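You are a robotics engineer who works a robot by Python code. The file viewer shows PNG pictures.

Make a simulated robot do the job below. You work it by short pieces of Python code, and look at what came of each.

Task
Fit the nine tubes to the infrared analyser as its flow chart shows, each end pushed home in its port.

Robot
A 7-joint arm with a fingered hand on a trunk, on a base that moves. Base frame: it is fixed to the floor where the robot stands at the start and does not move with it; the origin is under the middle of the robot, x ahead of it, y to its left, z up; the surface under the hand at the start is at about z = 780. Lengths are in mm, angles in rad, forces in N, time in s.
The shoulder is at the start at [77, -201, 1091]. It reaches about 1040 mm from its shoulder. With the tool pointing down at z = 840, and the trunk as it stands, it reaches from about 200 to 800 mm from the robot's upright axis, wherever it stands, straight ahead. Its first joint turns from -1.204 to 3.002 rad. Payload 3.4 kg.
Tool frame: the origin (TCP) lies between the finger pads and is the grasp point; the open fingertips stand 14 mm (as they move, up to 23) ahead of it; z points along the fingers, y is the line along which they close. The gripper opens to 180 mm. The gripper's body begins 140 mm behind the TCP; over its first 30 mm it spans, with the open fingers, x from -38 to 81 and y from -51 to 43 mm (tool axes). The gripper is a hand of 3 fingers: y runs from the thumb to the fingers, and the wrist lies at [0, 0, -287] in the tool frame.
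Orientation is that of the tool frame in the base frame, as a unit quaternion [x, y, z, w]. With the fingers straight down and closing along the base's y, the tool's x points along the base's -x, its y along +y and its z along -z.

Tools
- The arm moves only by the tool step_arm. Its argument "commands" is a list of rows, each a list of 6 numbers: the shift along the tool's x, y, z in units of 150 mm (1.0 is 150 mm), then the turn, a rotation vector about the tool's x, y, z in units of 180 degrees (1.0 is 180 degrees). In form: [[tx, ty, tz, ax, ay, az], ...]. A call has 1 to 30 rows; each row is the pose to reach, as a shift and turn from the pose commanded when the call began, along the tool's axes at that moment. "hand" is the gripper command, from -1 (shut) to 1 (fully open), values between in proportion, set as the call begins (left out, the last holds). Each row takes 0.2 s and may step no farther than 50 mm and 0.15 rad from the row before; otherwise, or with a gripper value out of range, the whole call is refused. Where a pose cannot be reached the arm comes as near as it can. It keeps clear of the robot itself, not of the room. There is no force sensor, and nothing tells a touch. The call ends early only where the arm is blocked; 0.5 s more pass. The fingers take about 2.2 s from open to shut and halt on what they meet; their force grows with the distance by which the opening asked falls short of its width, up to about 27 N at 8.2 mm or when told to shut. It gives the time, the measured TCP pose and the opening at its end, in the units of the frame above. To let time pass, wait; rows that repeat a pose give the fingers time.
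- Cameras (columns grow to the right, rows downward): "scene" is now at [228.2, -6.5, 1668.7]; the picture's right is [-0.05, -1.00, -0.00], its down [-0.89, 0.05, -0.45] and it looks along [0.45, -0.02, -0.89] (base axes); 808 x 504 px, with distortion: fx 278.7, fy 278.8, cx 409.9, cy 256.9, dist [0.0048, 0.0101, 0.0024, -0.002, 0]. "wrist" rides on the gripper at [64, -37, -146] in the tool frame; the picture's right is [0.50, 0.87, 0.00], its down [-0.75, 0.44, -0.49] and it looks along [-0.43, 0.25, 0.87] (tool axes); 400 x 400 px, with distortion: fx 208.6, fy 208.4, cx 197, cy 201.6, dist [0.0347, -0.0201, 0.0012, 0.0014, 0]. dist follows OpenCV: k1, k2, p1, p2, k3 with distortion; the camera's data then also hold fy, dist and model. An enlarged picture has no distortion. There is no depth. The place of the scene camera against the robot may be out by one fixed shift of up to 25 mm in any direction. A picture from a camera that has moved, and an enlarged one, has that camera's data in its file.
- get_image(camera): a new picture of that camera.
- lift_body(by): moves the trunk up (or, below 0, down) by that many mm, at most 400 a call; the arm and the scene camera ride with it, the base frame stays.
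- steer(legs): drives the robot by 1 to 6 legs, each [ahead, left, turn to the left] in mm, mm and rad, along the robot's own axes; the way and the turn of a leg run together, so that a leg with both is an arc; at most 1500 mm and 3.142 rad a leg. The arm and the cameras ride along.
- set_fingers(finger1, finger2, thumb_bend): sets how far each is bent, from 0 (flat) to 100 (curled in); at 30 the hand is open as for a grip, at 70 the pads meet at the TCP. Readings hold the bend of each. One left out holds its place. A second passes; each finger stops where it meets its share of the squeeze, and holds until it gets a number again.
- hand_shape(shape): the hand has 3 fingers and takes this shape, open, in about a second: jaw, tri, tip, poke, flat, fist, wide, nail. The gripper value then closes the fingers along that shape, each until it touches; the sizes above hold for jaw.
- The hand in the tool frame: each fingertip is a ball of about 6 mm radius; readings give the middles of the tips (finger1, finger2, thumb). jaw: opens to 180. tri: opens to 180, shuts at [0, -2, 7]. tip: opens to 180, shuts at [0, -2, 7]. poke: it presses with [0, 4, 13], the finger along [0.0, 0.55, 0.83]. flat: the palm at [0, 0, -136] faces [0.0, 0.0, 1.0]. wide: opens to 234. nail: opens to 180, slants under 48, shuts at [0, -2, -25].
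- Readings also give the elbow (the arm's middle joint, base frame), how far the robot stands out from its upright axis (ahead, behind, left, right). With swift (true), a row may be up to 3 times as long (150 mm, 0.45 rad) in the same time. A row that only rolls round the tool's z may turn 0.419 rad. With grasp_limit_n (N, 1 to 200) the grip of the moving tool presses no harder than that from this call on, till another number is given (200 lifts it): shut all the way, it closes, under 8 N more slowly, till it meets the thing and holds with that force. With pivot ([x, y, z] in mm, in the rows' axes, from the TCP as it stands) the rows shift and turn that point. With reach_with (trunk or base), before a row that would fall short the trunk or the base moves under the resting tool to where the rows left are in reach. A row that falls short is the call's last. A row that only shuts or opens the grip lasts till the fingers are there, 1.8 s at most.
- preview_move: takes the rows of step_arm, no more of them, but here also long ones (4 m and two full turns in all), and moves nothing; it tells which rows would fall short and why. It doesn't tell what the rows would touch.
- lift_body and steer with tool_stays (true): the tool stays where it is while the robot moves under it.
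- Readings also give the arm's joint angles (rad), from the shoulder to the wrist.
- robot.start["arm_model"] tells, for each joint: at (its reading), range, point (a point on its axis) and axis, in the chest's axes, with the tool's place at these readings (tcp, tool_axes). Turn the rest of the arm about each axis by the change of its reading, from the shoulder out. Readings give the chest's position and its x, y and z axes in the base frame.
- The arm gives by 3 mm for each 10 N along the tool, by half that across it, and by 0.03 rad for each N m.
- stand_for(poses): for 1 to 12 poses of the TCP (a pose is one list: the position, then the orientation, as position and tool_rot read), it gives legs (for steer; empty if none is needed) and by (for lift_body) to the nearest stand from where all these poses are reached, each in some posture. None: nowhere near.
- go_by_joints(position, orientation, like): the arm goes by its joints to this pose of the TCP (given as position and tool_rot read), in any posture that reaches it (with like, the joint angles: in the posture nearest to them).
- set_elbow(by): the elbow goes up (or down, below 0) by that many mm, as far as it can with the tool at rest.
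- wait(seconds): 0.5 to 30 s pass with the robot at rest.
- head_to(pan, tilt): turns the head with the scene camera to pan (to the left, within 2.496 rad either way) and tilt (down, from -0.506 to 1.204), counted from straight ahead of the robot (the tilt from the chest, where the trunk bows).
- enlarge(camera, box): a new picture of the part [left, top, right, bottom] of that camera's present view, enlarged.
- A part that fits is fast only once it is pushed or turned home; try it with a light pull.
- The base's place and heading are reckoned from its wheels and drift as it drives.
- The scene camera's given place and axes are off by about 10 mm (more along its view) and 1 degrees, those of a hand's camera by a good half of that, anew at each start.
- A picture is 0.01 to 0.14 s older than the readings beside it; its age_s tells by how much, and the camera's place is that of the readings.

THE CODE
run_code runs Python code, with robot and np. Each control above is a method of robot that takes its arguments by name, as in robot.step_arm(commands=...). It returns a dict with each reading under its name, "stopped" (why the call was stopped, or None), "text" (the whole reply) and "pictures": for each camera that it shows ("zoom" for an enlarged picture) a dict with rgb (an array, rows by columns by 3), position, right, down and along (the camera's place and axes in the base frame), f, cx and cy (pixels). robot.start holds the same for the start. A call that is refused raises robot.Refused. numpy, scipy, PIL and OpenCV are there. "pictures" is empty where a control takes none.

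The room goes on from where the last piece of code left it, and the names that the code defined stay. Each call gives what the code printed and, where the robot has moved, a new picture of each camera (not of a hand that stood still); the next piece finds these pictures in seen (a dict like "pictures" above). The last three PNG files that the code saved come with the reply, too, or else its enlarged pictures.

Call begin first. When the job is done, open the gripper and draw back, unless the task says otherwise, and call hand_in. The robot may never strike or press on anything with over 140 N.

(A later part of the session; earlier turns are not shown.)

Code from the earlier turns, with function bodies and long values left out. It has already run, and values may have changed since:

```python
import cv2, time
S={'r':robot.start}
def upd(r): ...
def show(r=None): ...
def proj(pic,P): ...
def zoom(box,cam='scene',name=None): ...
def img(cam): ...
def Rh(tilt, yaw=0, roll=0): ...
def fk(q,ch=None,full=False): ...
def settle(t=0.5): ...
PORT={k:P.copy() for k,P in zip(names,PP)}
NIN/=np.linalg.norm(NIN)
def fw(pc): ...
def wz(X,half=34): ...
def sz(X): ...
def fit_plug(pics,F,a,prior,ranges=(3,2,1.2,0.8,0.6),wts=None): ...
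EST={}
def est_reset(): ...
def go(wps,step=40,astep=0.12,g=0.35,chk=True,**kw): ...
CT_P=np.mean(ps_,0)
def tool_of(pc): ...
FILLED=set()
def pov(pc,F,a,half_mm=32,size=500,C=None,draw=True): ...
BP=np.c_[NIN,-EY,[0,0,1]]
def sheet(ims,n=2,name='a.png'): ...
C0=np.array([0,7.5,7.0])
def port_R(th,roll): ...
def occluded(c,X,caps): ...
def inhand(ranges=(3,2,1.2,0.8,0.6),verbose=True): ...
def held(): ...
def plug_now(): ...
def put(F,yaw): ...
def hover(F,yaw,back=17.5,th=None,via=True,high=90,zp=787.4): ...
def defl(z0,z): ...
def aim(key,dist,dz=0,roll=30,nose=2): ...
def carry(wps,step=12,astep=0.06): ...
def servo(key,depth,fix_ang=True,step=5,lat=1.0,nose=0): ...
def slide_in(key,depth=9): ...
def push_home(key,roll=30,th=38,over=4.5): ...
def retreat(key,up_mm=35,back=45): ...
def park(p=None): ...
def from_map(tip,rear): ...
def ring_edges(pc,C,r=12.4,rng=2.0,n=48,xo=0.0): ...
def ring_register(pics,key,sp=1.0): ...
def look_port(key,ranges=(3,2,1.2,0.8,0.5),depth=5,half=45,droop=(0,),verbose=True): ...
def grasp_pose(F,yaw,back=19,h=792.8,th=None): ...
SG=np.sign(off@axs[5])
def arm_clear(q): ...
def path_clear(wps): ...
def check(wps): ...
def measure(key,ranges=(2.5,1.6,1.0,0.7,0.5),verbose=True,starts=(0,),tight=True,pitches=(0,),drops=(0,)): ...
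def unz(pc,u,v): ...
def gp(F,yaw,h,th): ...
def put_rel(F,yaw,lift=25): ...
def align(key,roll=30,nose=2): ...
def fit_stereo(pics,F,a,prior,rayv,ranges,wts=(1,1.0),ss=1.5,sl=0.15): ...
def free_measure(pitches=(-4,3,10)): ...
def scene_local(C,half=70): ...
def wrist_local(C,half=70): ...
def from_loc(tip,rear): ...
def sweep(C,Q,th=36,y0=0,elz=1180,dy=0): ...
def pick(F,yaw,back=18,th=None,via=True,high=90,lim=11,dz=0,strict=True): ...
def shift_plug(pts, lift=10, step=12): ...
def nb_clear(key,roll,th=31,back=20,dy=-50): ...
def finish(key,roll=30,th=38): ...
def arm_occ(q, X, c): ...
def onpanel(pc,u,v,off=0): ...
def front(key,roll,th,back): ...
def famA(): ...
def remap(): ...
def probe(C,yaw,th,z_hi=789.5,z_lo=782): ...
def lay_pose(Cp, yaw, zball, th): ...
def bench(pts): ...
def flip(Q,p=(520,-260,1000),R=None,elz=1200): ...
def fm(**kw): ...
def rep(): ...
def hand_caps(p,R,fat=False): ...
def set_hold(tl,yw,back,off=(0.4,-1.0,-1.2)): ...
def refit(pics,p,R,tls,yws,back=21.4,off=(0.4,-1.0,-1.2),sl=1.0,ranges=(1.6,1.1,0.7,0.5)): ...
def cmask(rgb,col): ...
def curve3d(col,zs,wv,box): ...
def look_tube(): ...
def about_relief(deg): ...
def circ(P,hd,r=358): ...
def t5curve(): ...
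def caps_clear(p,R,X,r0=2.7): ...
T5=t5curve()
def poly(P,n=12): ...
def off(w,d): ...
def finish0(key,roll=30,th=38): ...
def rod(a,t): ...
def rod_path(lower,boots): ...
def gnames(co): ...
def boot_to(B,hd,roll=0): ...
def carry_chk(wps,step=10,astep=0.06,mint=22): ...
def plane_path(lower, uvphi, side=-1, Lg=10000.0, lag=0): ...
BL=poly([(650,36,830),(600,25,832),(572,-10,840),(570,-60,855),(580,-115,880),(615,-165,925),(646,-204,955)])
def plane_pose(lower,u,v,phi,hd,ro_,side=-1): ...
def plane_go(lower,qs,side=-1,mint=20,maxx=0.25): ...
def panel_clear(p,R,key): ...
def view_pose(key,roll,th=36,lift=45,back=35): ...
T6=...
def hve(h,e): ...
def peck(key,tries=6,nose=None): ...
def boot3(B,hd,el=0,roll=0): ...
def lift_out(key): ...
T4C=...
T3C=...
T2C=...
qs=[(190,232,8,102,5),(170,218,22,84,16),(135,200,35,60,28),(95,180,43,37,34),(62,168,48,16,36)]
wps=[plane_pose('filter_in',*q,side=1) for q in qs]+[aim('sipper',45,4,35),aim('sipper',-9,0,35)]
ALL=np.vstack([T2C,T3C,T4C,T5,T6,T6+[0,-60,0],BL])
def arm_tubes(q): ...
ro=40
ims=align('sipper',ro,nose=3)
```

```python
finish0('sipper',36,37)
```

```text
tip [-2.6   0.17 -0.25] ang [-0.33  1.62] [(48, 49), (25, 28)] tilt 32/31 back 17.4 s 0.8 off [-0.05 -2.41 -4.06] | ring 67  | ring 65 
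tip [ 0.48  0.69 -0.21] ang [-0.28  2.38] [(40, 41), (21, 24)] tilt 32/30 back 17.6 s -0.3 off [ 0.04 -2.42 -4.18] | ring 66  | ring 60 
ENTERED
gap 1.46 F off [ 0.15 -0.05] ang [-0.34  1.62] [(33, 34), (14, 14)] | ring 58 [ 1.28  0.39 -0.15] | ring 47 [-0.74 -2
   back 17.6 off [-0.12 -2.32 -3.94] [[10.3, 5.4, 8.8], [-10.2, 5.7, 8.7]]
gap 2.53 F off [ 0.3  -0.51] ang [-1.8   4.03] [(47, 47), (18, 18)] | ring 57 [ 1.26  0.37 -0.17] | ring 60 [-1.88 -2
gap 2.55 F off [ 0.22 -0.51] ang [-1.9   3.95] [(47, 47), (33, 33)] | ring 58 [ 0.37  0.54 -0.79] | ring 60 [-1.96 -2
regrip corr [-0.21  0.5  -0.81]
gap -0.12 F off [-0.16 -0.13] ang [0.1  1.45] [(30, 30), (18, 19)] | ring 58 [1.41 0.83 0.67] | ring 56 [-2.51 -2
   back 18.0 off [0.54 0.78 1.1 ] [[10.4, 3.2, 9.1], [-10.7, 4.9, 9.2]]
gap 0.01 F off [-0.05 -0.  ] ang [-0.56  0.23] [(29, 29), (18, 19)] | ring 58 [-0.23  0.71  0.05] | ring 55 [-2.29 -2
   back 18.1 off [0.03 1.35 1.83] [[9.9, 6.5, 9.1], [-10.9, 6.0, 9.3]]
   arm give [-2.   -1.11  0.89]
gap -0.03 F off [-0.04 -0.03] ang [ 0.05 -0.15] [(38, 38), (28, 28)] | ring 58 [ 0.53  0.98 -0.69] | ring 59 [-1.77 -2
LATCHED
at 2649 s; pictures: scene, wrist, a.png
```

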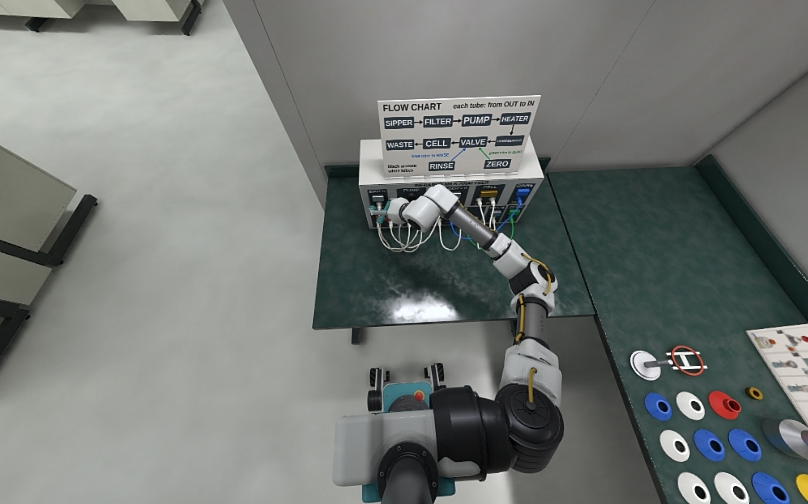

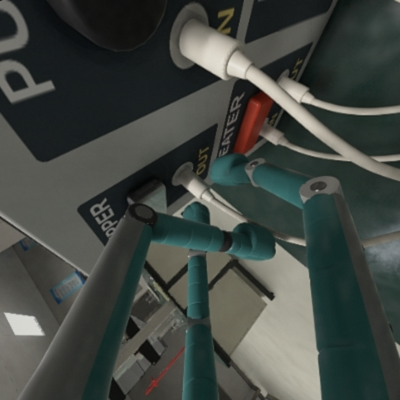

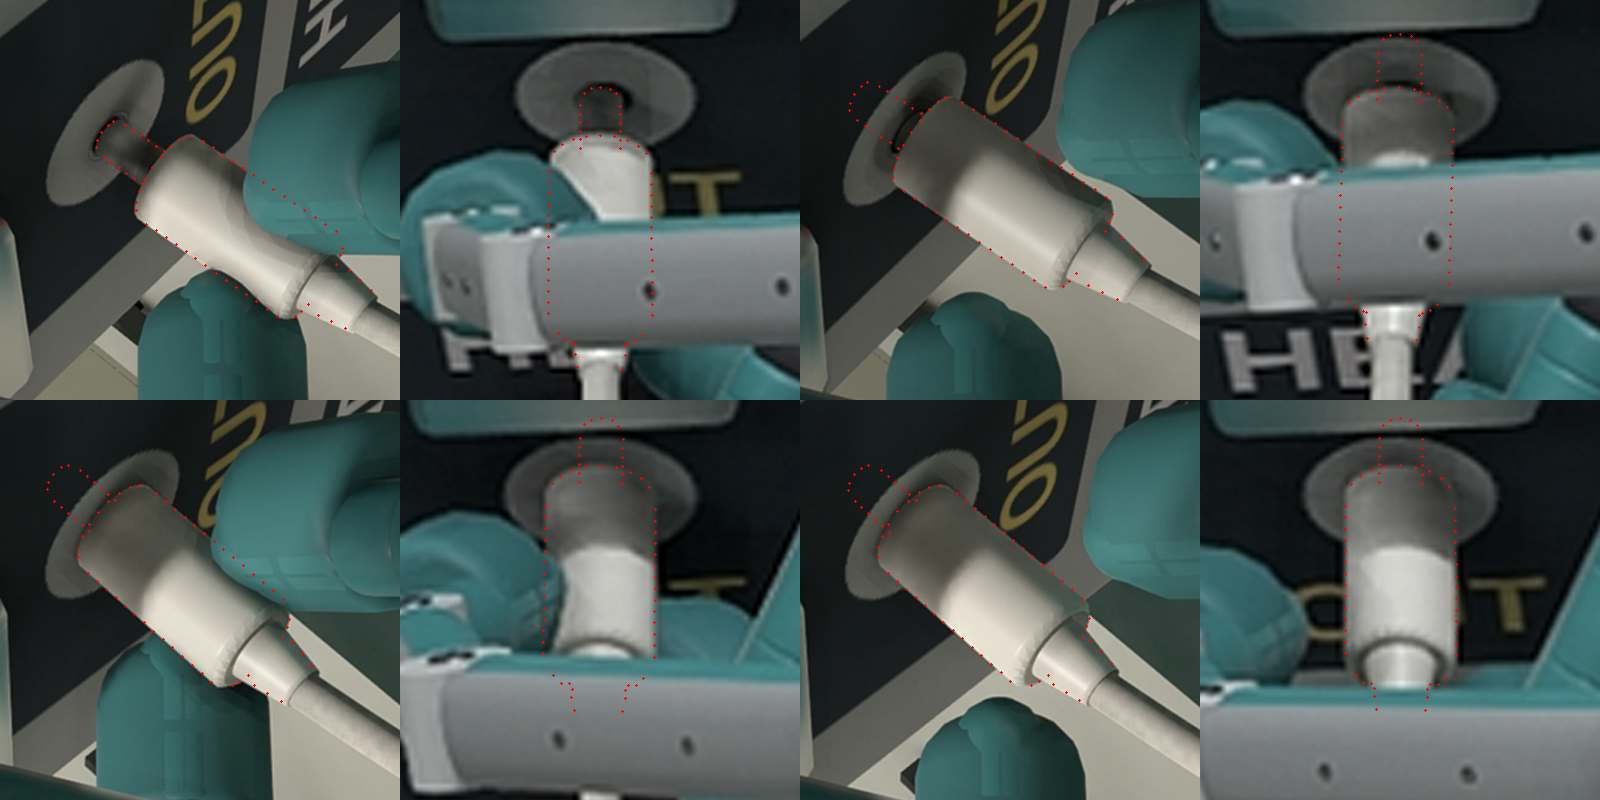

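```python
FILLED.add('sipper'); p0=EST['p'].copy(); R0=EST['R']; up=np.cross(R0[:,0],NIN)
go([(p0+up*18-NIN*8,R0,6),(p0+up*26+[0,0,16]-NIN*20,R0,8),(p0+up*26+[0,0,65]-NIN*70,R0,15)],g=0.5,chk=False)
r=upd(robot.set_elbow(by=90)); settle(); est_reset(); print(S['r']['elbow'],S['r']['joint angles'])
im=remap()
z=zoom([365,90,550,180],'scene','b.png'); z=zoom([355,180,465,262],'scene','c.png'); z=zoom([430,180,545,262],'scene','d.png')
```

```text
[293.8, -154.6, 1194.4] [1.461, 0.682, -1.306, 1.845, -2.084, 1.009, 1.461]
at 2662 s; pictures: scene, wrist, b.png, c.png, d.png
```

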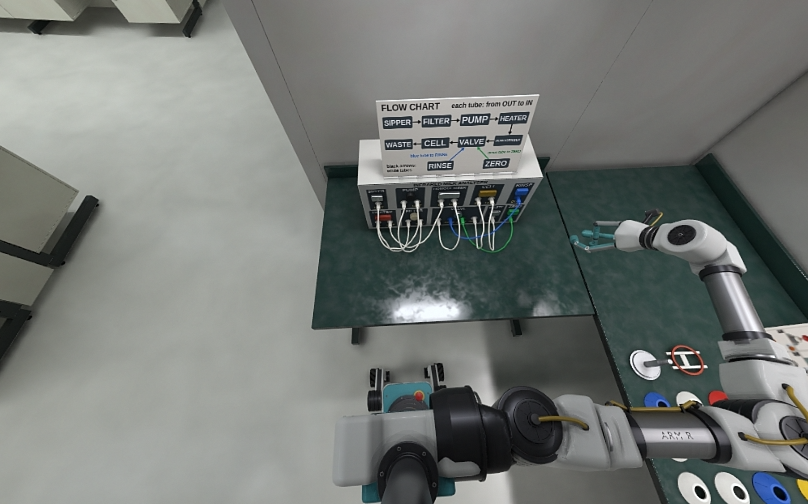

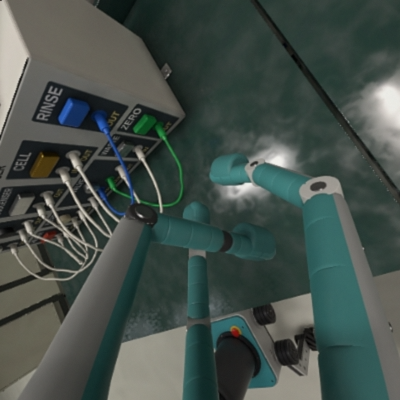

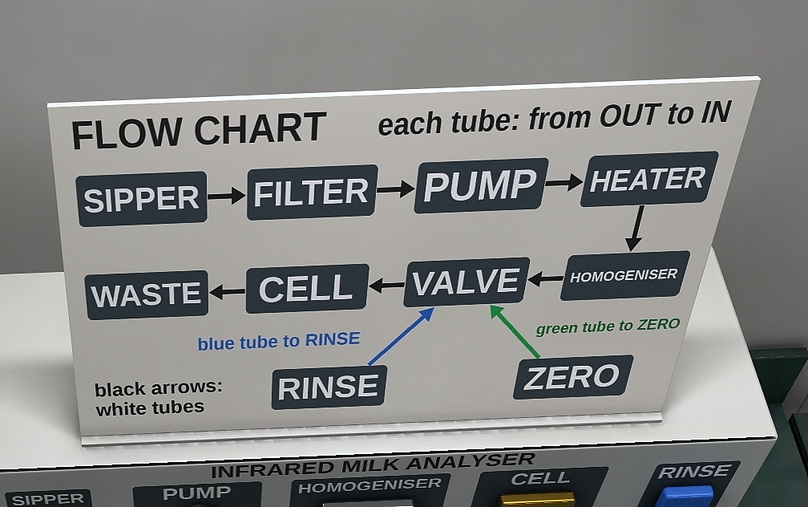

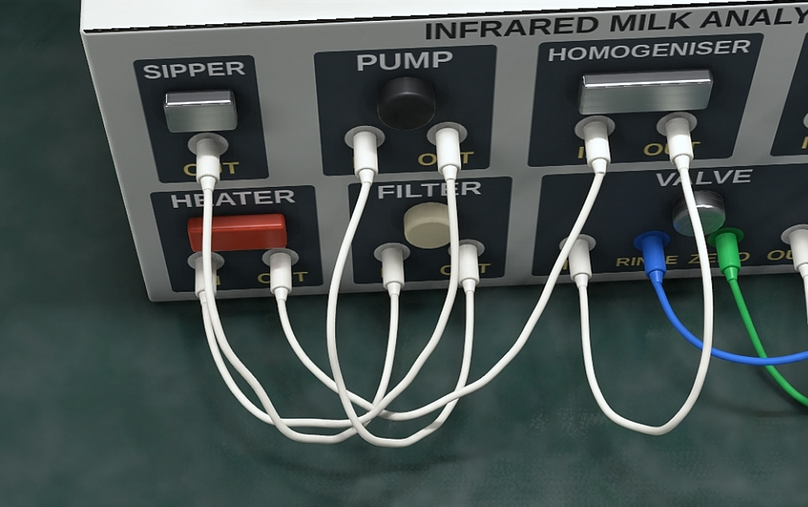

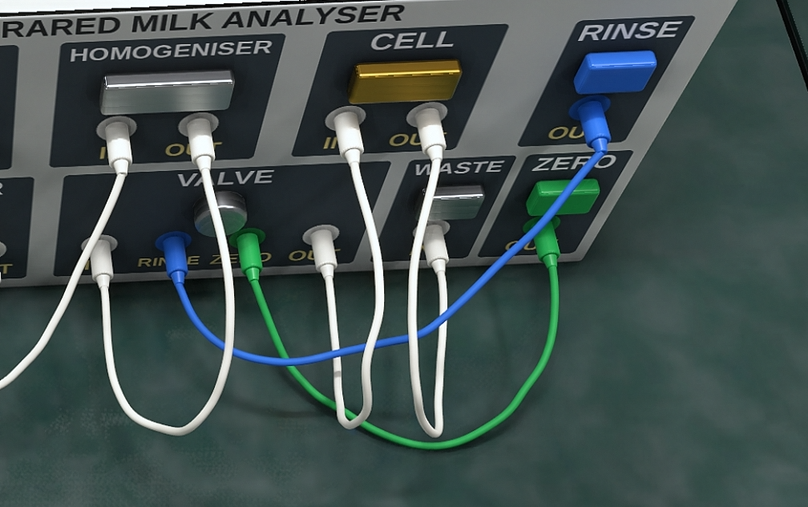

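```python
KEYS=['sipper','pump_in','pump_out','homog_in','homog_out','cell_in','cell_out','rinse','heater_in','heater_out','filter_in','filter_out','valve_in','valve_rinse','valve_zero','valve_out','waste','zero']
SC={}; ims=[]
for key_ in KEYS:
    port=PORT[key_]; zs=sz(port+[-15,0,5]); (zs,),ts=ring_register([zs],key_,3); zs['caps']=[]; SC[key_]=zs
    def pr(F,a):
        X=F-a*((F-port)@NIN)/(a@NIN)-port; return np.r_[X/0.3,(a-NIN)/0.05]
    F_,a_,qq=fit_plug([zs],port.copy(),NIN.copy(),pr,(3,2,1.2,0.8,0.5))
    print('%-12s gap %.2f'%(key_,(port-F_)@NIN),np.degrees((BP.T@a_)[1:]),qq,ts[:30])
    im=pov(zs,port,NIN,30,260,port-NIN*14).copy(); cv2.putText(im,key_,(3,14),0,0.5,(255,255,0),1); ims.append(im)
sheet(ims,6)
```

```text
sipper       gap -0.88 [-0.01 -1.9 ] [(33, 37)] ring 59 [-0.99 -2.27  1.66]
pump_in      gap -0.39 [-0.11 -2.37] [(38, 40)] ring 59 [-2.36 -2.36  3.15]
pump_out     gap -0.93 [-0.17 -2.48] [(38, 40)] ring 59 [-2.22 -2.01  3.13]
homog_in     gap -0.79 [-0.68 -2.59] [(38, 39)] ring 59 [-1.37 -1.93  1.76]
homog_out    gap -1.40 [ 0.1  -0.44] [(36, 38)] ring 60 [-2.56 -1.51  3.21]
cell_in      gap -0.91 [0.16 0.09] [(39, 40)] ring 59 [-1.87 -1.4   2.06]
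cell_out     gap -0.65 [-0.02 -0.11] [(39, 40)] ring 60 [-2.18 -1.05  2.4 ]
rinse        gap 0.30 [-0.26 -0.58] [(39, 40)] ring 54 [-2.45 -0.71  2.22]
heater_in    gap 0.08 [-0.39  1.4 ] [(42, 44)] ring 47 [-0.82 -2.3   1.43]
heater_out   gap 0.59 [ 0.07 -1.68] [(40, 40)] ring 50 [-2.19 -2.14  3.58]
filter_in    gap 0.51 [-0.03 -0.83] [(47, 48)] ring 59 [-3.62 -1.9   5.56]
filter_out   gap 0.27 [-0.6 -1.1] [(38, 43)] ring 47 [-1.16 -1.88  1.79]
valve_in     gap 0.36 [-0.21 -1.22] [(42, 46)] ring 47 [-1.22 -1.8   1.7 ]
valve_rinse  gap 0.03 [0.73 4.17] [(48, 49)] ring 58 [-0.29 -2.01  0.3 ]
valve_zero   gap -0.33 [1.46 5.86] [(38, 45)] ring 49 [-2.05 -1.25  2.82]
valve_out    gap 0.31 [-0.52 -0.9 ] [(47, 47)] ring 60 [-1.34 -1.4   1.78]
waste        gap 0.29 [-0.24 -1.09] [(37, 40)] ring 36 [-1.22 -1.41  1.34]
zero         gap 1.26 [-1.47 -3.  ] [(44, 47)] ring 37 [-2.55 -0.28  3.03]
at 2662 s; pictures: a.png
```

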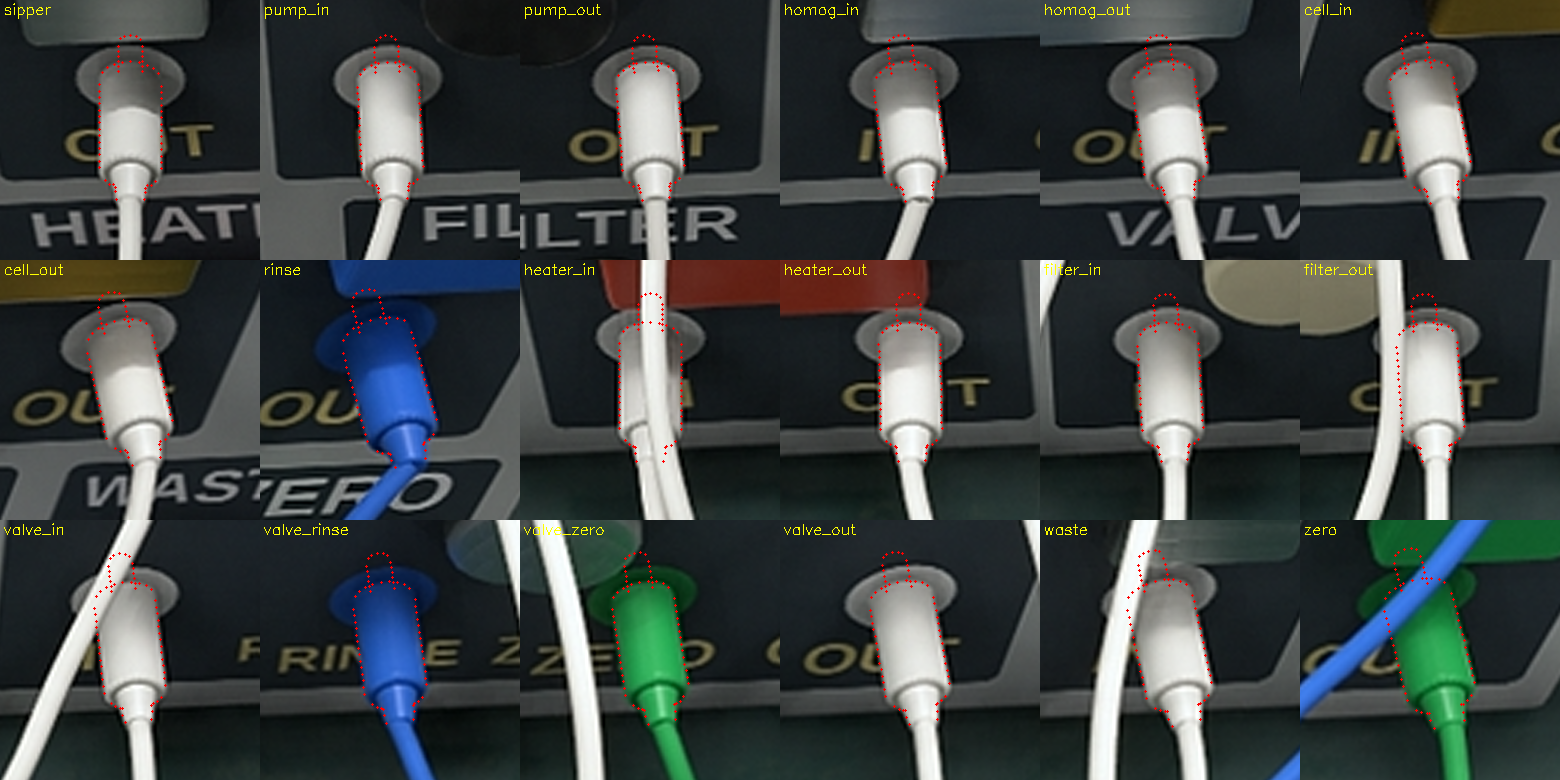

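```python
def side_fit(keys,verbose=True):
    ims=[]; w=fw(img('wrist')); p,R=tool_of(w); caps=hand_caps(p,R)
    for key_ in keys:
        port=PORT[key_]; uv=np.ravel(proj(w,port-NIN*14)); dist=np.linalg.norm(port-w['position'])
        if min(uv)<34 or max(uv)>366 or occluded(w['position'],np.array([port-NIN*5,port-NIN*25]),hand_caps(p,R,True)).any(): print(key_,'not in view',np.round(uv)); continue
        zf=wz(port-NIN*14,34); (zf,),tw=ring_register([zf],key_,3); zf['caps']=caps
        def pr(F,a):
            X=F-a*((F-port)@NIN)/(a@NIN)-port; return np.r_[X/0.3,(a-NIN)/0.12]
        best=None
        for g0,dr in ((0,0),(2,3)):
            a0=NIN+[0,0,np.tan(np.radians(dr))]; a0/=np.linalg.norm(a0)
            r_=fit_plug([zf,SC[key_]],port-a0*g0,a0,pr,(2.5,1.6,1,0.6),wts=[1,0.7])
            if best is None or r_[2][0][0]+r_[2][1][0]>best[2][0][0]+best[2][1][0]: best=r_
        F_,a_,qq=best; RES.setdefault(key_,[]).append((round(float((port-F_)@NIN),2),np.round(np.degrees((BP.T@a_)[1:]),1).tolist(),qq))
        print('%-12s dist %.0f gap %.2f'%(key_,dist,(port-F_)@NIN),np.degrees((BP.T@a_)[1:]),qq,tw[:30])
        im=pov(zf,port,NIN,28,380,port-NIN*14).copy(); cv2.putText(im,key_,(3,16),0,0.6,(255,255,0),1); ims.append(im)
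    if ims: sheet(ims,min(4,len(ims)))
RES={}
def stand(P,roll,th=40):
    R=port_R(th,roll); return np.array(P,float)-R@C0,R
w=stand((615,-290,905),48)
print(check([w]),path_clear([w]),caps_clear(*w,ALL))
go([w],g=0.5); settle(); side_fit(['zero','waste','valve_out','valve_zero','valve_rinse','rinse','cell_out','cell_in'])
```

```text
every row is in reach (array([155, 145]), array([ 1.12,  1.22, -1.59,  0.8 , -0.15,  1.02, -0.77])) 66.9
zero not in view [224. 160.]
waste        dist 352 gap 0.22 [0.11 0.09] [(30, 31), (43, 47)] ring 26 [-0.42 -0.2   1.07]
valve_out    dist 418 gap 0.04 [-0.25 -0.09] [(38, 38), (40, 40)] ring 59 [0.25 1.43 0.57]
valve_zero   dist 464 gap 0.04 [-0.09 -0.27] [(21, 21), (36, 40)] ring 21 [-0.28 -0.16  1.07]
valve_rinse not in view [220. 224.]
rinse not in view [152. 226.]
cell_out not in view [169. 246.]
cell_in      dist 408 gap 0.22 [0.18 1.03] [(33, 33), (47, 48)] ring 20 [-0.15 -0.19  0.53]
at 2665 s; pictures: scene, wrist, a.png
```

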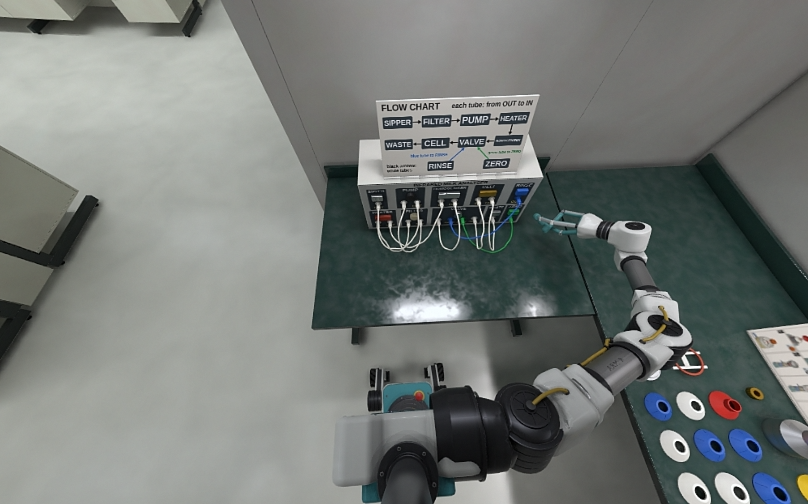

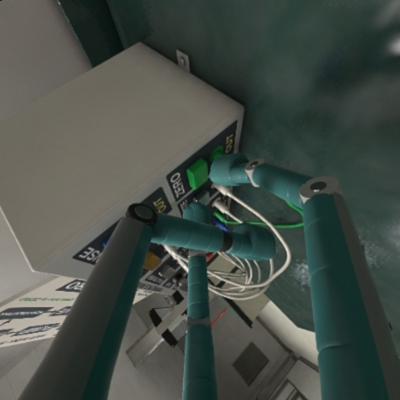

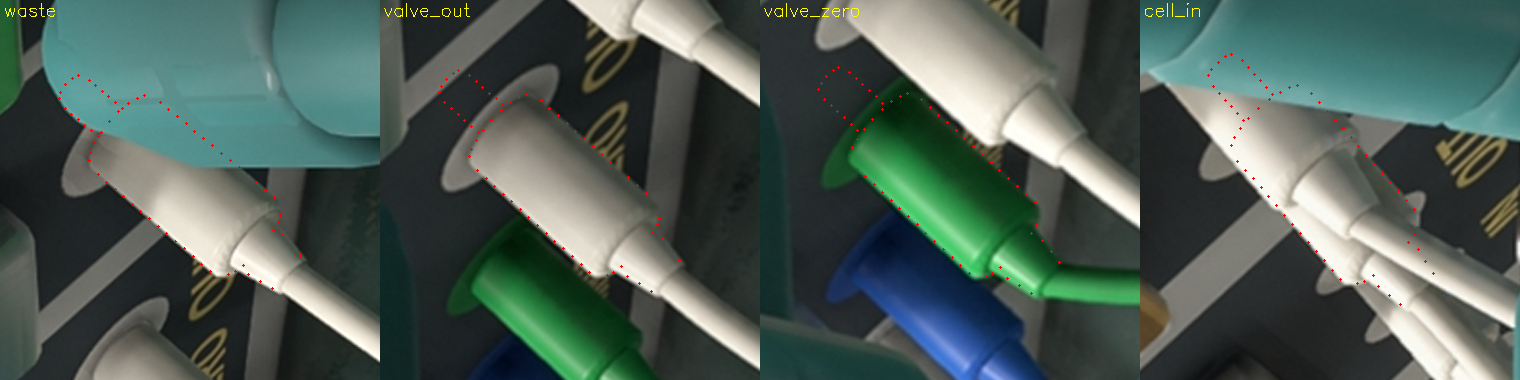

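```python
go([(EST['p']+[-50,-20,100],None)],g=0.4)
Rv=Rh(35,15,0)
w=(np.array([540,-280,1025.]),Rv); print(path_clear([w]),caps_clear(*w,ALL)); go([w],g=0.5); settle()
side_fit(['zero','waste','valve_out','valve_zero','valve_rinse','rinse','cell_out','cell_in'])
```

```text
(array([198, 266]), array([ 1.47,  1.53, -1.39,  1.46, -1.36,  1.04, -0.4 ])) 125.6
zero         dist 405 gap 0.04 [ 0.19 -0.37] [(39, 39), (38, 40)] ring 37 [ 0.32 -0.01 -0.47]
waste        dist 437 gap 0.25 [ 0.17 -0.01] [(48, 48), (43, 48)] ring 41 [ 0.37  0.11 -0.52]
valve_out    dist 479 gap 0.27 [-0.15  0.11] [(47, 48), (49, 49)] ring 59 [ 0.41  0.44 -0.97]
valve_zero not in view [129. 205.]
valve_rinse not in view [119. 216.]
rinse        dist 314 gap 0.08 [ 0.23 -0.07] [(38, 39), (39, 40)] ring 59 [ 0.42  0.1  -0.57]
cell_out     dist 373 gap 0.17 [-0.19  0.09] [(44, 46), (42, 43)] ring 59 [ 0.37  0.15 -0.55]
cell_in      dist 409 gap 0.15 [-0.16 -0.23] [(37, 39), (38, 39)] ring 59 [ 0.1  -0.11 -0.45]
at 2669 s; pictures: scene, wrist, a.png
```

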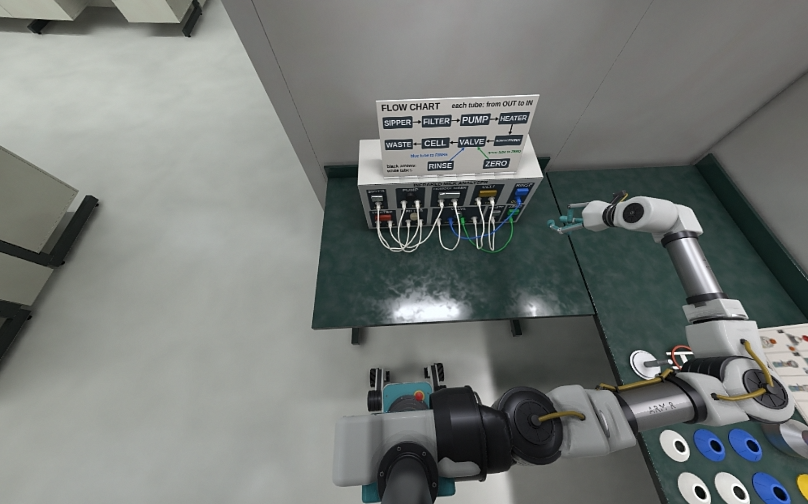

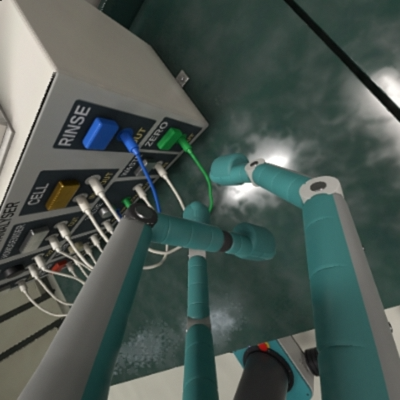

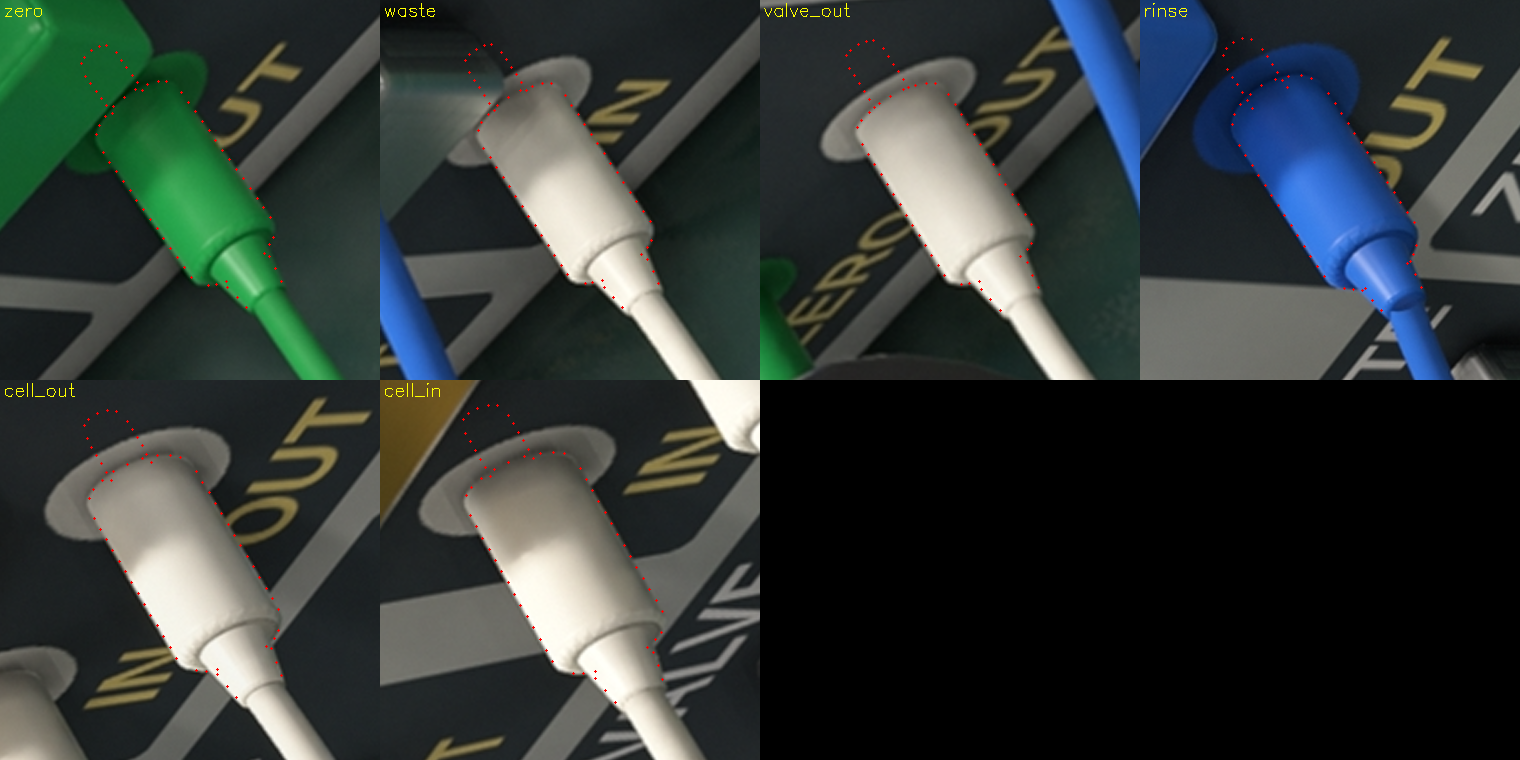

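```python
w=(np.array([520,-90,1030.]),Rv); print(path_clear([w]),caps_clear(*w,ALL)); go([w],g=0.5); settle()
side_fit(['valve_zero','valve_rinse','valve_in','filter_out','homog_out','homog_in','pump_out','pump_in'])
```

```text
(array([187, 329]), array([ 1.47,  1.44, -1.31,  1.91, -1.68,  1.09,  0.23])) 68.2
valve_zero   dist 423 gap 0.22 [ 0.   -0.25] [(37, 37), (37, 40)] ring 59 [-0.4  -0.69  1.43]
valve_rinse  dist 443 gap 0.35 [-0.04 -0.  ] [(45, 46), (48, 49)] ring 37 [-0.1  -0.7   1.11]
valve_in     dist 469 gap 0.24 [ 0.16 -0.07] [(46, 47), (42, 46)] ring 59 [ 0.79  0.4  -0.55]
filter_out   dist 513 gap 0.01 [-0.39 -0.06] [(39, 40), (34, 40)] ring 35 [ 1.45  1.72 -1.68]
homog_out    dist 357 gap 0.04 [-0.01 -0.26] [(38, 39), (38, 39)] ring 59 [ 0.39 -0.25  0.26]
homog_in     dist 388 gap 0.11 [-0.14 -0.42] [(39, 39), (36, 38)] ring 58 [ 0.14 -0.48  0.42]
pump_out     dist 452 gap 0.04 [-0.04 -0.11] [(37, 37), (38, 38)] ring 59 [-0.02 -0.86  0.7 ]
pump_in      dist 491 gap 0.31 [ 0.06 -0.49] [(40, 41), (39, 40)] ring 50 [-0.34 -1.43  1.01]
at 2672 s; pictures: scene, wrist, a.png
```

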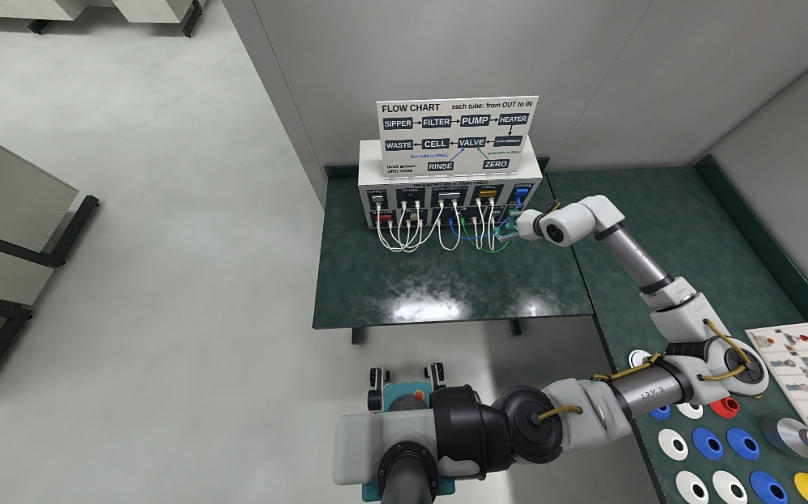

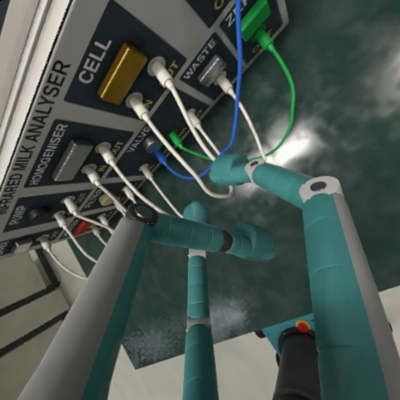

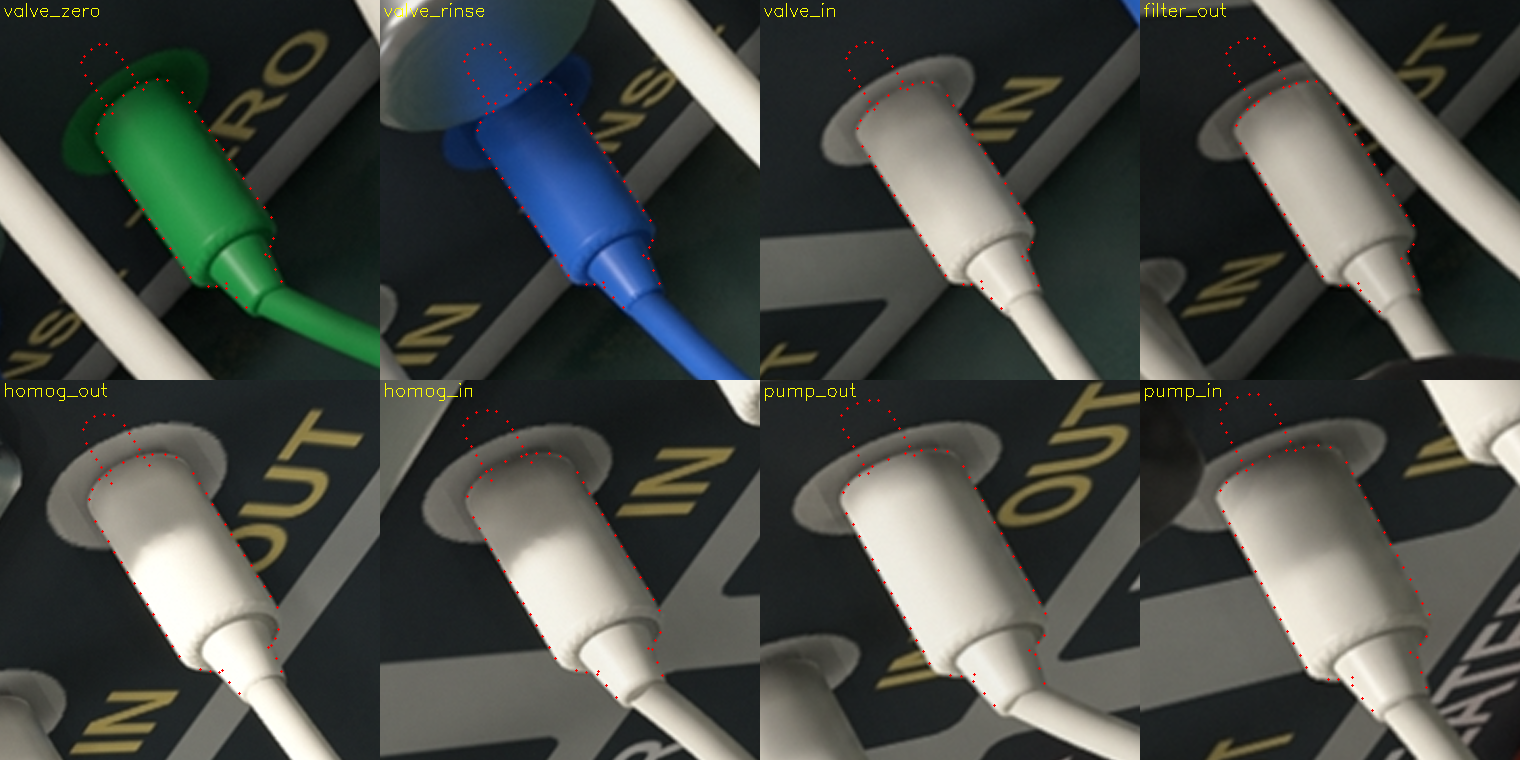

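```python
w=(np.array([520,130,1030.]),Rv); print(path_clear([w]),caps_clear(*w,ALL)); go([w],g=0.5); settle()
side_fit(['filter_in','heater_out','heater_in','sipper'])
print({k:[r_[0] for r_ in RES.get(k,[])] for k in KEYS})
```

```text
(array([198, 333]), array([ 1.5 ,  0.95, -1.29,  2.06, -1.99,  1.36,  0.84])) 87.1
filter_in    dist 423 gap -0.28 [0.07 1.99] [(40, 40), (40, 40)] ring 27 [0.26 0.91 0.2 ]
heater_out   dist 457 gap 0.20 [ 0.11 -0.03] [(38, 39), (40, 40)] ring 59 [0.33 0.96 0.07]
heater_in    dist 485 gap 0.18 [-0.19  0.26] [(43, 43), (40, 43)] ring 38 [-0.11  0.39  0.79]
sipper       dist 398 gap 0.08 [-0.13 -0.54] [(36, 36), (36, 37)] ring 58 [0.22 0.72 0.18]
{'sipper': [0.08], 'pump_in': [0.31], 'pump_out': [0.04], 'homog_in': [0.11], 'homog_out': [0.04], 'cell_in': [0.22, 0.15], 'cell_out': [0.17], 'rinse': [0.08], 'heater_in': [0.18], 'heater_out': [0.2], 'filter_in': [-0.28], 'filter_out': [0.01], 'valve_in': [0.24], 'valve_rinse': [0.35], 'valve_zero': [0.04, 0.22], 'valve_out': [0.04, 0.27], 'waste': [0.22, 0.25], 'zero': [0.04]}
at 2674 s; pictures: scene, wrist, a.png
```

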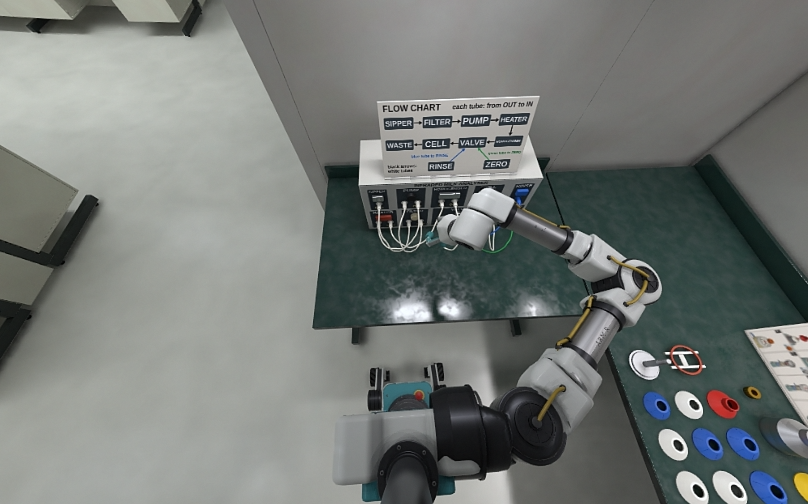

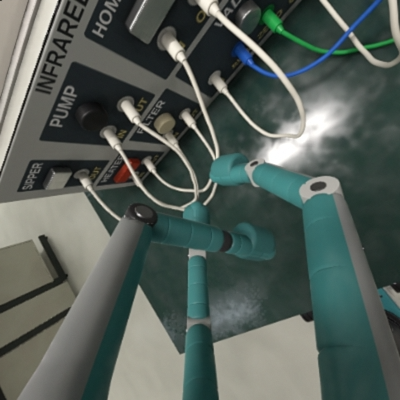

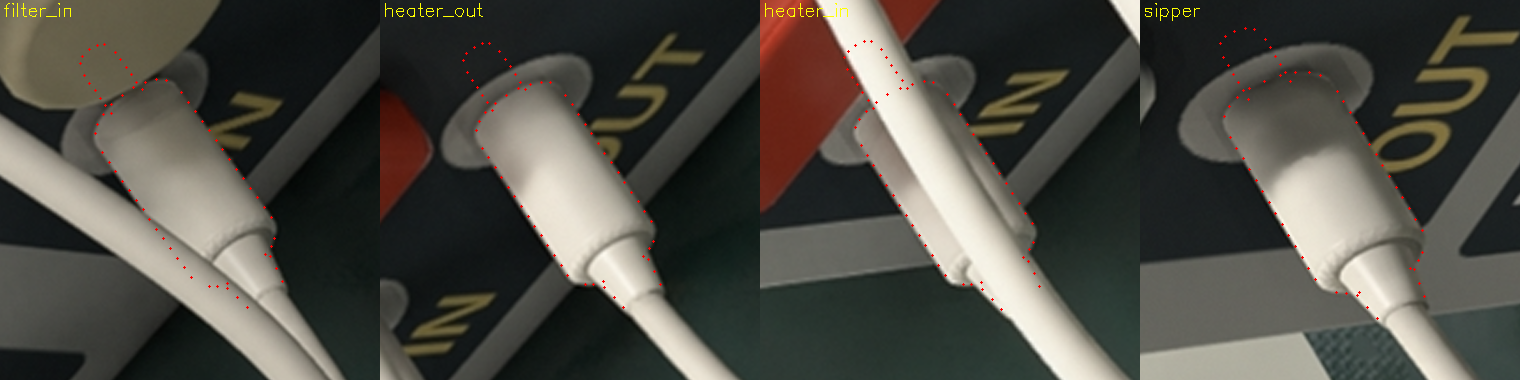

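```python
w=(np.array([520,20,1020.]),Rv); go([w],g=0.5); settle()
side_fit(['filter_in','filter_out','heater_in'])
```

```text
filter_in    dist 472 gap 0.30 [-0.04 -0.08] [(43, 44), (47, 48)] ring 35 [-0.66  0.32 -0.39]
filter_out   dist 445 gap -0.29 [-0.86 -0.84] [(35, 35), (35, 40)] ring 45 [-0.49  0.44 -0.49]
heater_in    dist 553 gap 0.20 [-0.33 -0.22] [(30, 30), (36, 37)] ring 45 [-0.47  0.51 -0.51]
at 2676 s; pictures: scene, wrist, a.png
```

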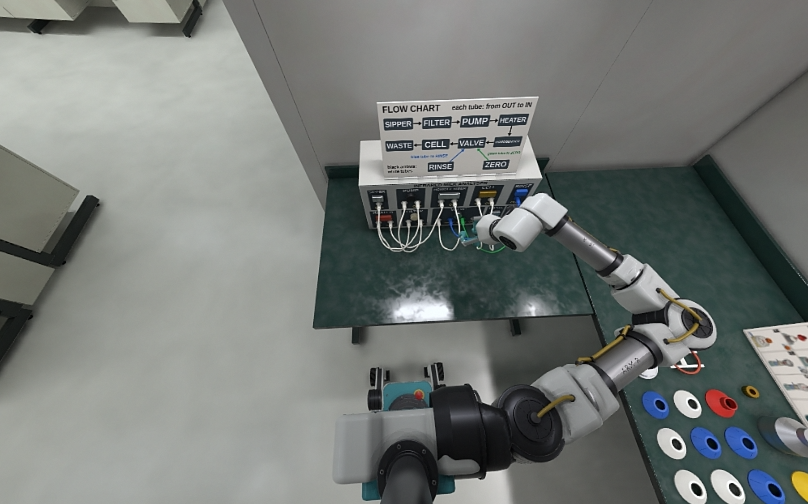

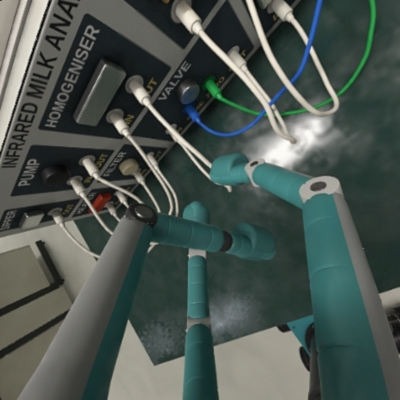

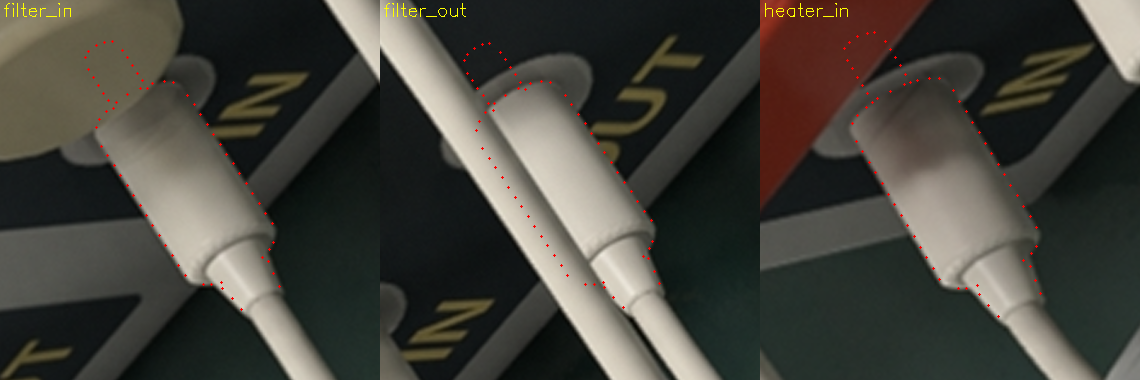

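```python
go([(np.array([460,-120,1060.]),Rh(25,20)),(np.array([400,-230,1060.]),Rh(15,25))],g=0.5)
r=upd(robot.hand_shape(shape='jaw')); r=upd(robot.step_arm(commands=[[0,0,0,0,0,0]]*3,hand=1.0)); settle(5); show()
z=zoom([350,165,550,275],'scene','a.png')
```

```text
t 2686.3
position [404.5, -230.5, 1059.1]
tool_rot [0.837, -0.532, 0.071, -0.109]
grip_width 179.2
bend [30.0, 30.0, 28.0]
fingertips [[83.4, 48.0, 6.9], [-83.1, 48.9, 6.9], [-0.1, -97.7, 6.4]]
joint angles [1.4, 1.611, -1.121, 1.71, -1.45, 1.559, -0.328]
elbow [-3.7, -322.2, 1252.9]
robot x, y, heading [-49.1, 262.5, -0.004]
trunk travel left (down, up) [-348.0, 195.0]
at 2686 s; pictures: scene, wrist, a.png
```

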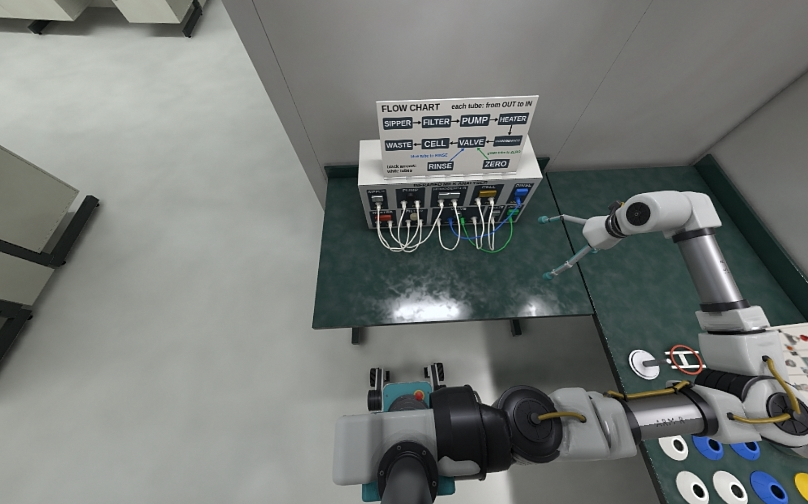

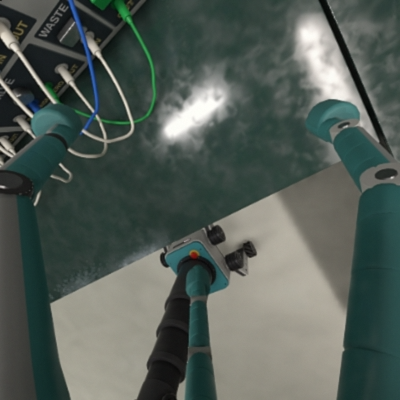

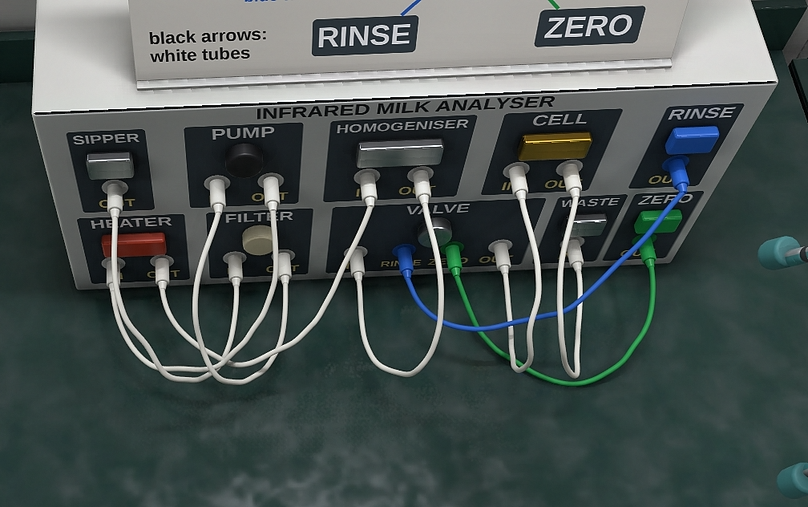

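Request:
hand_in()

```text
Handed in.
```

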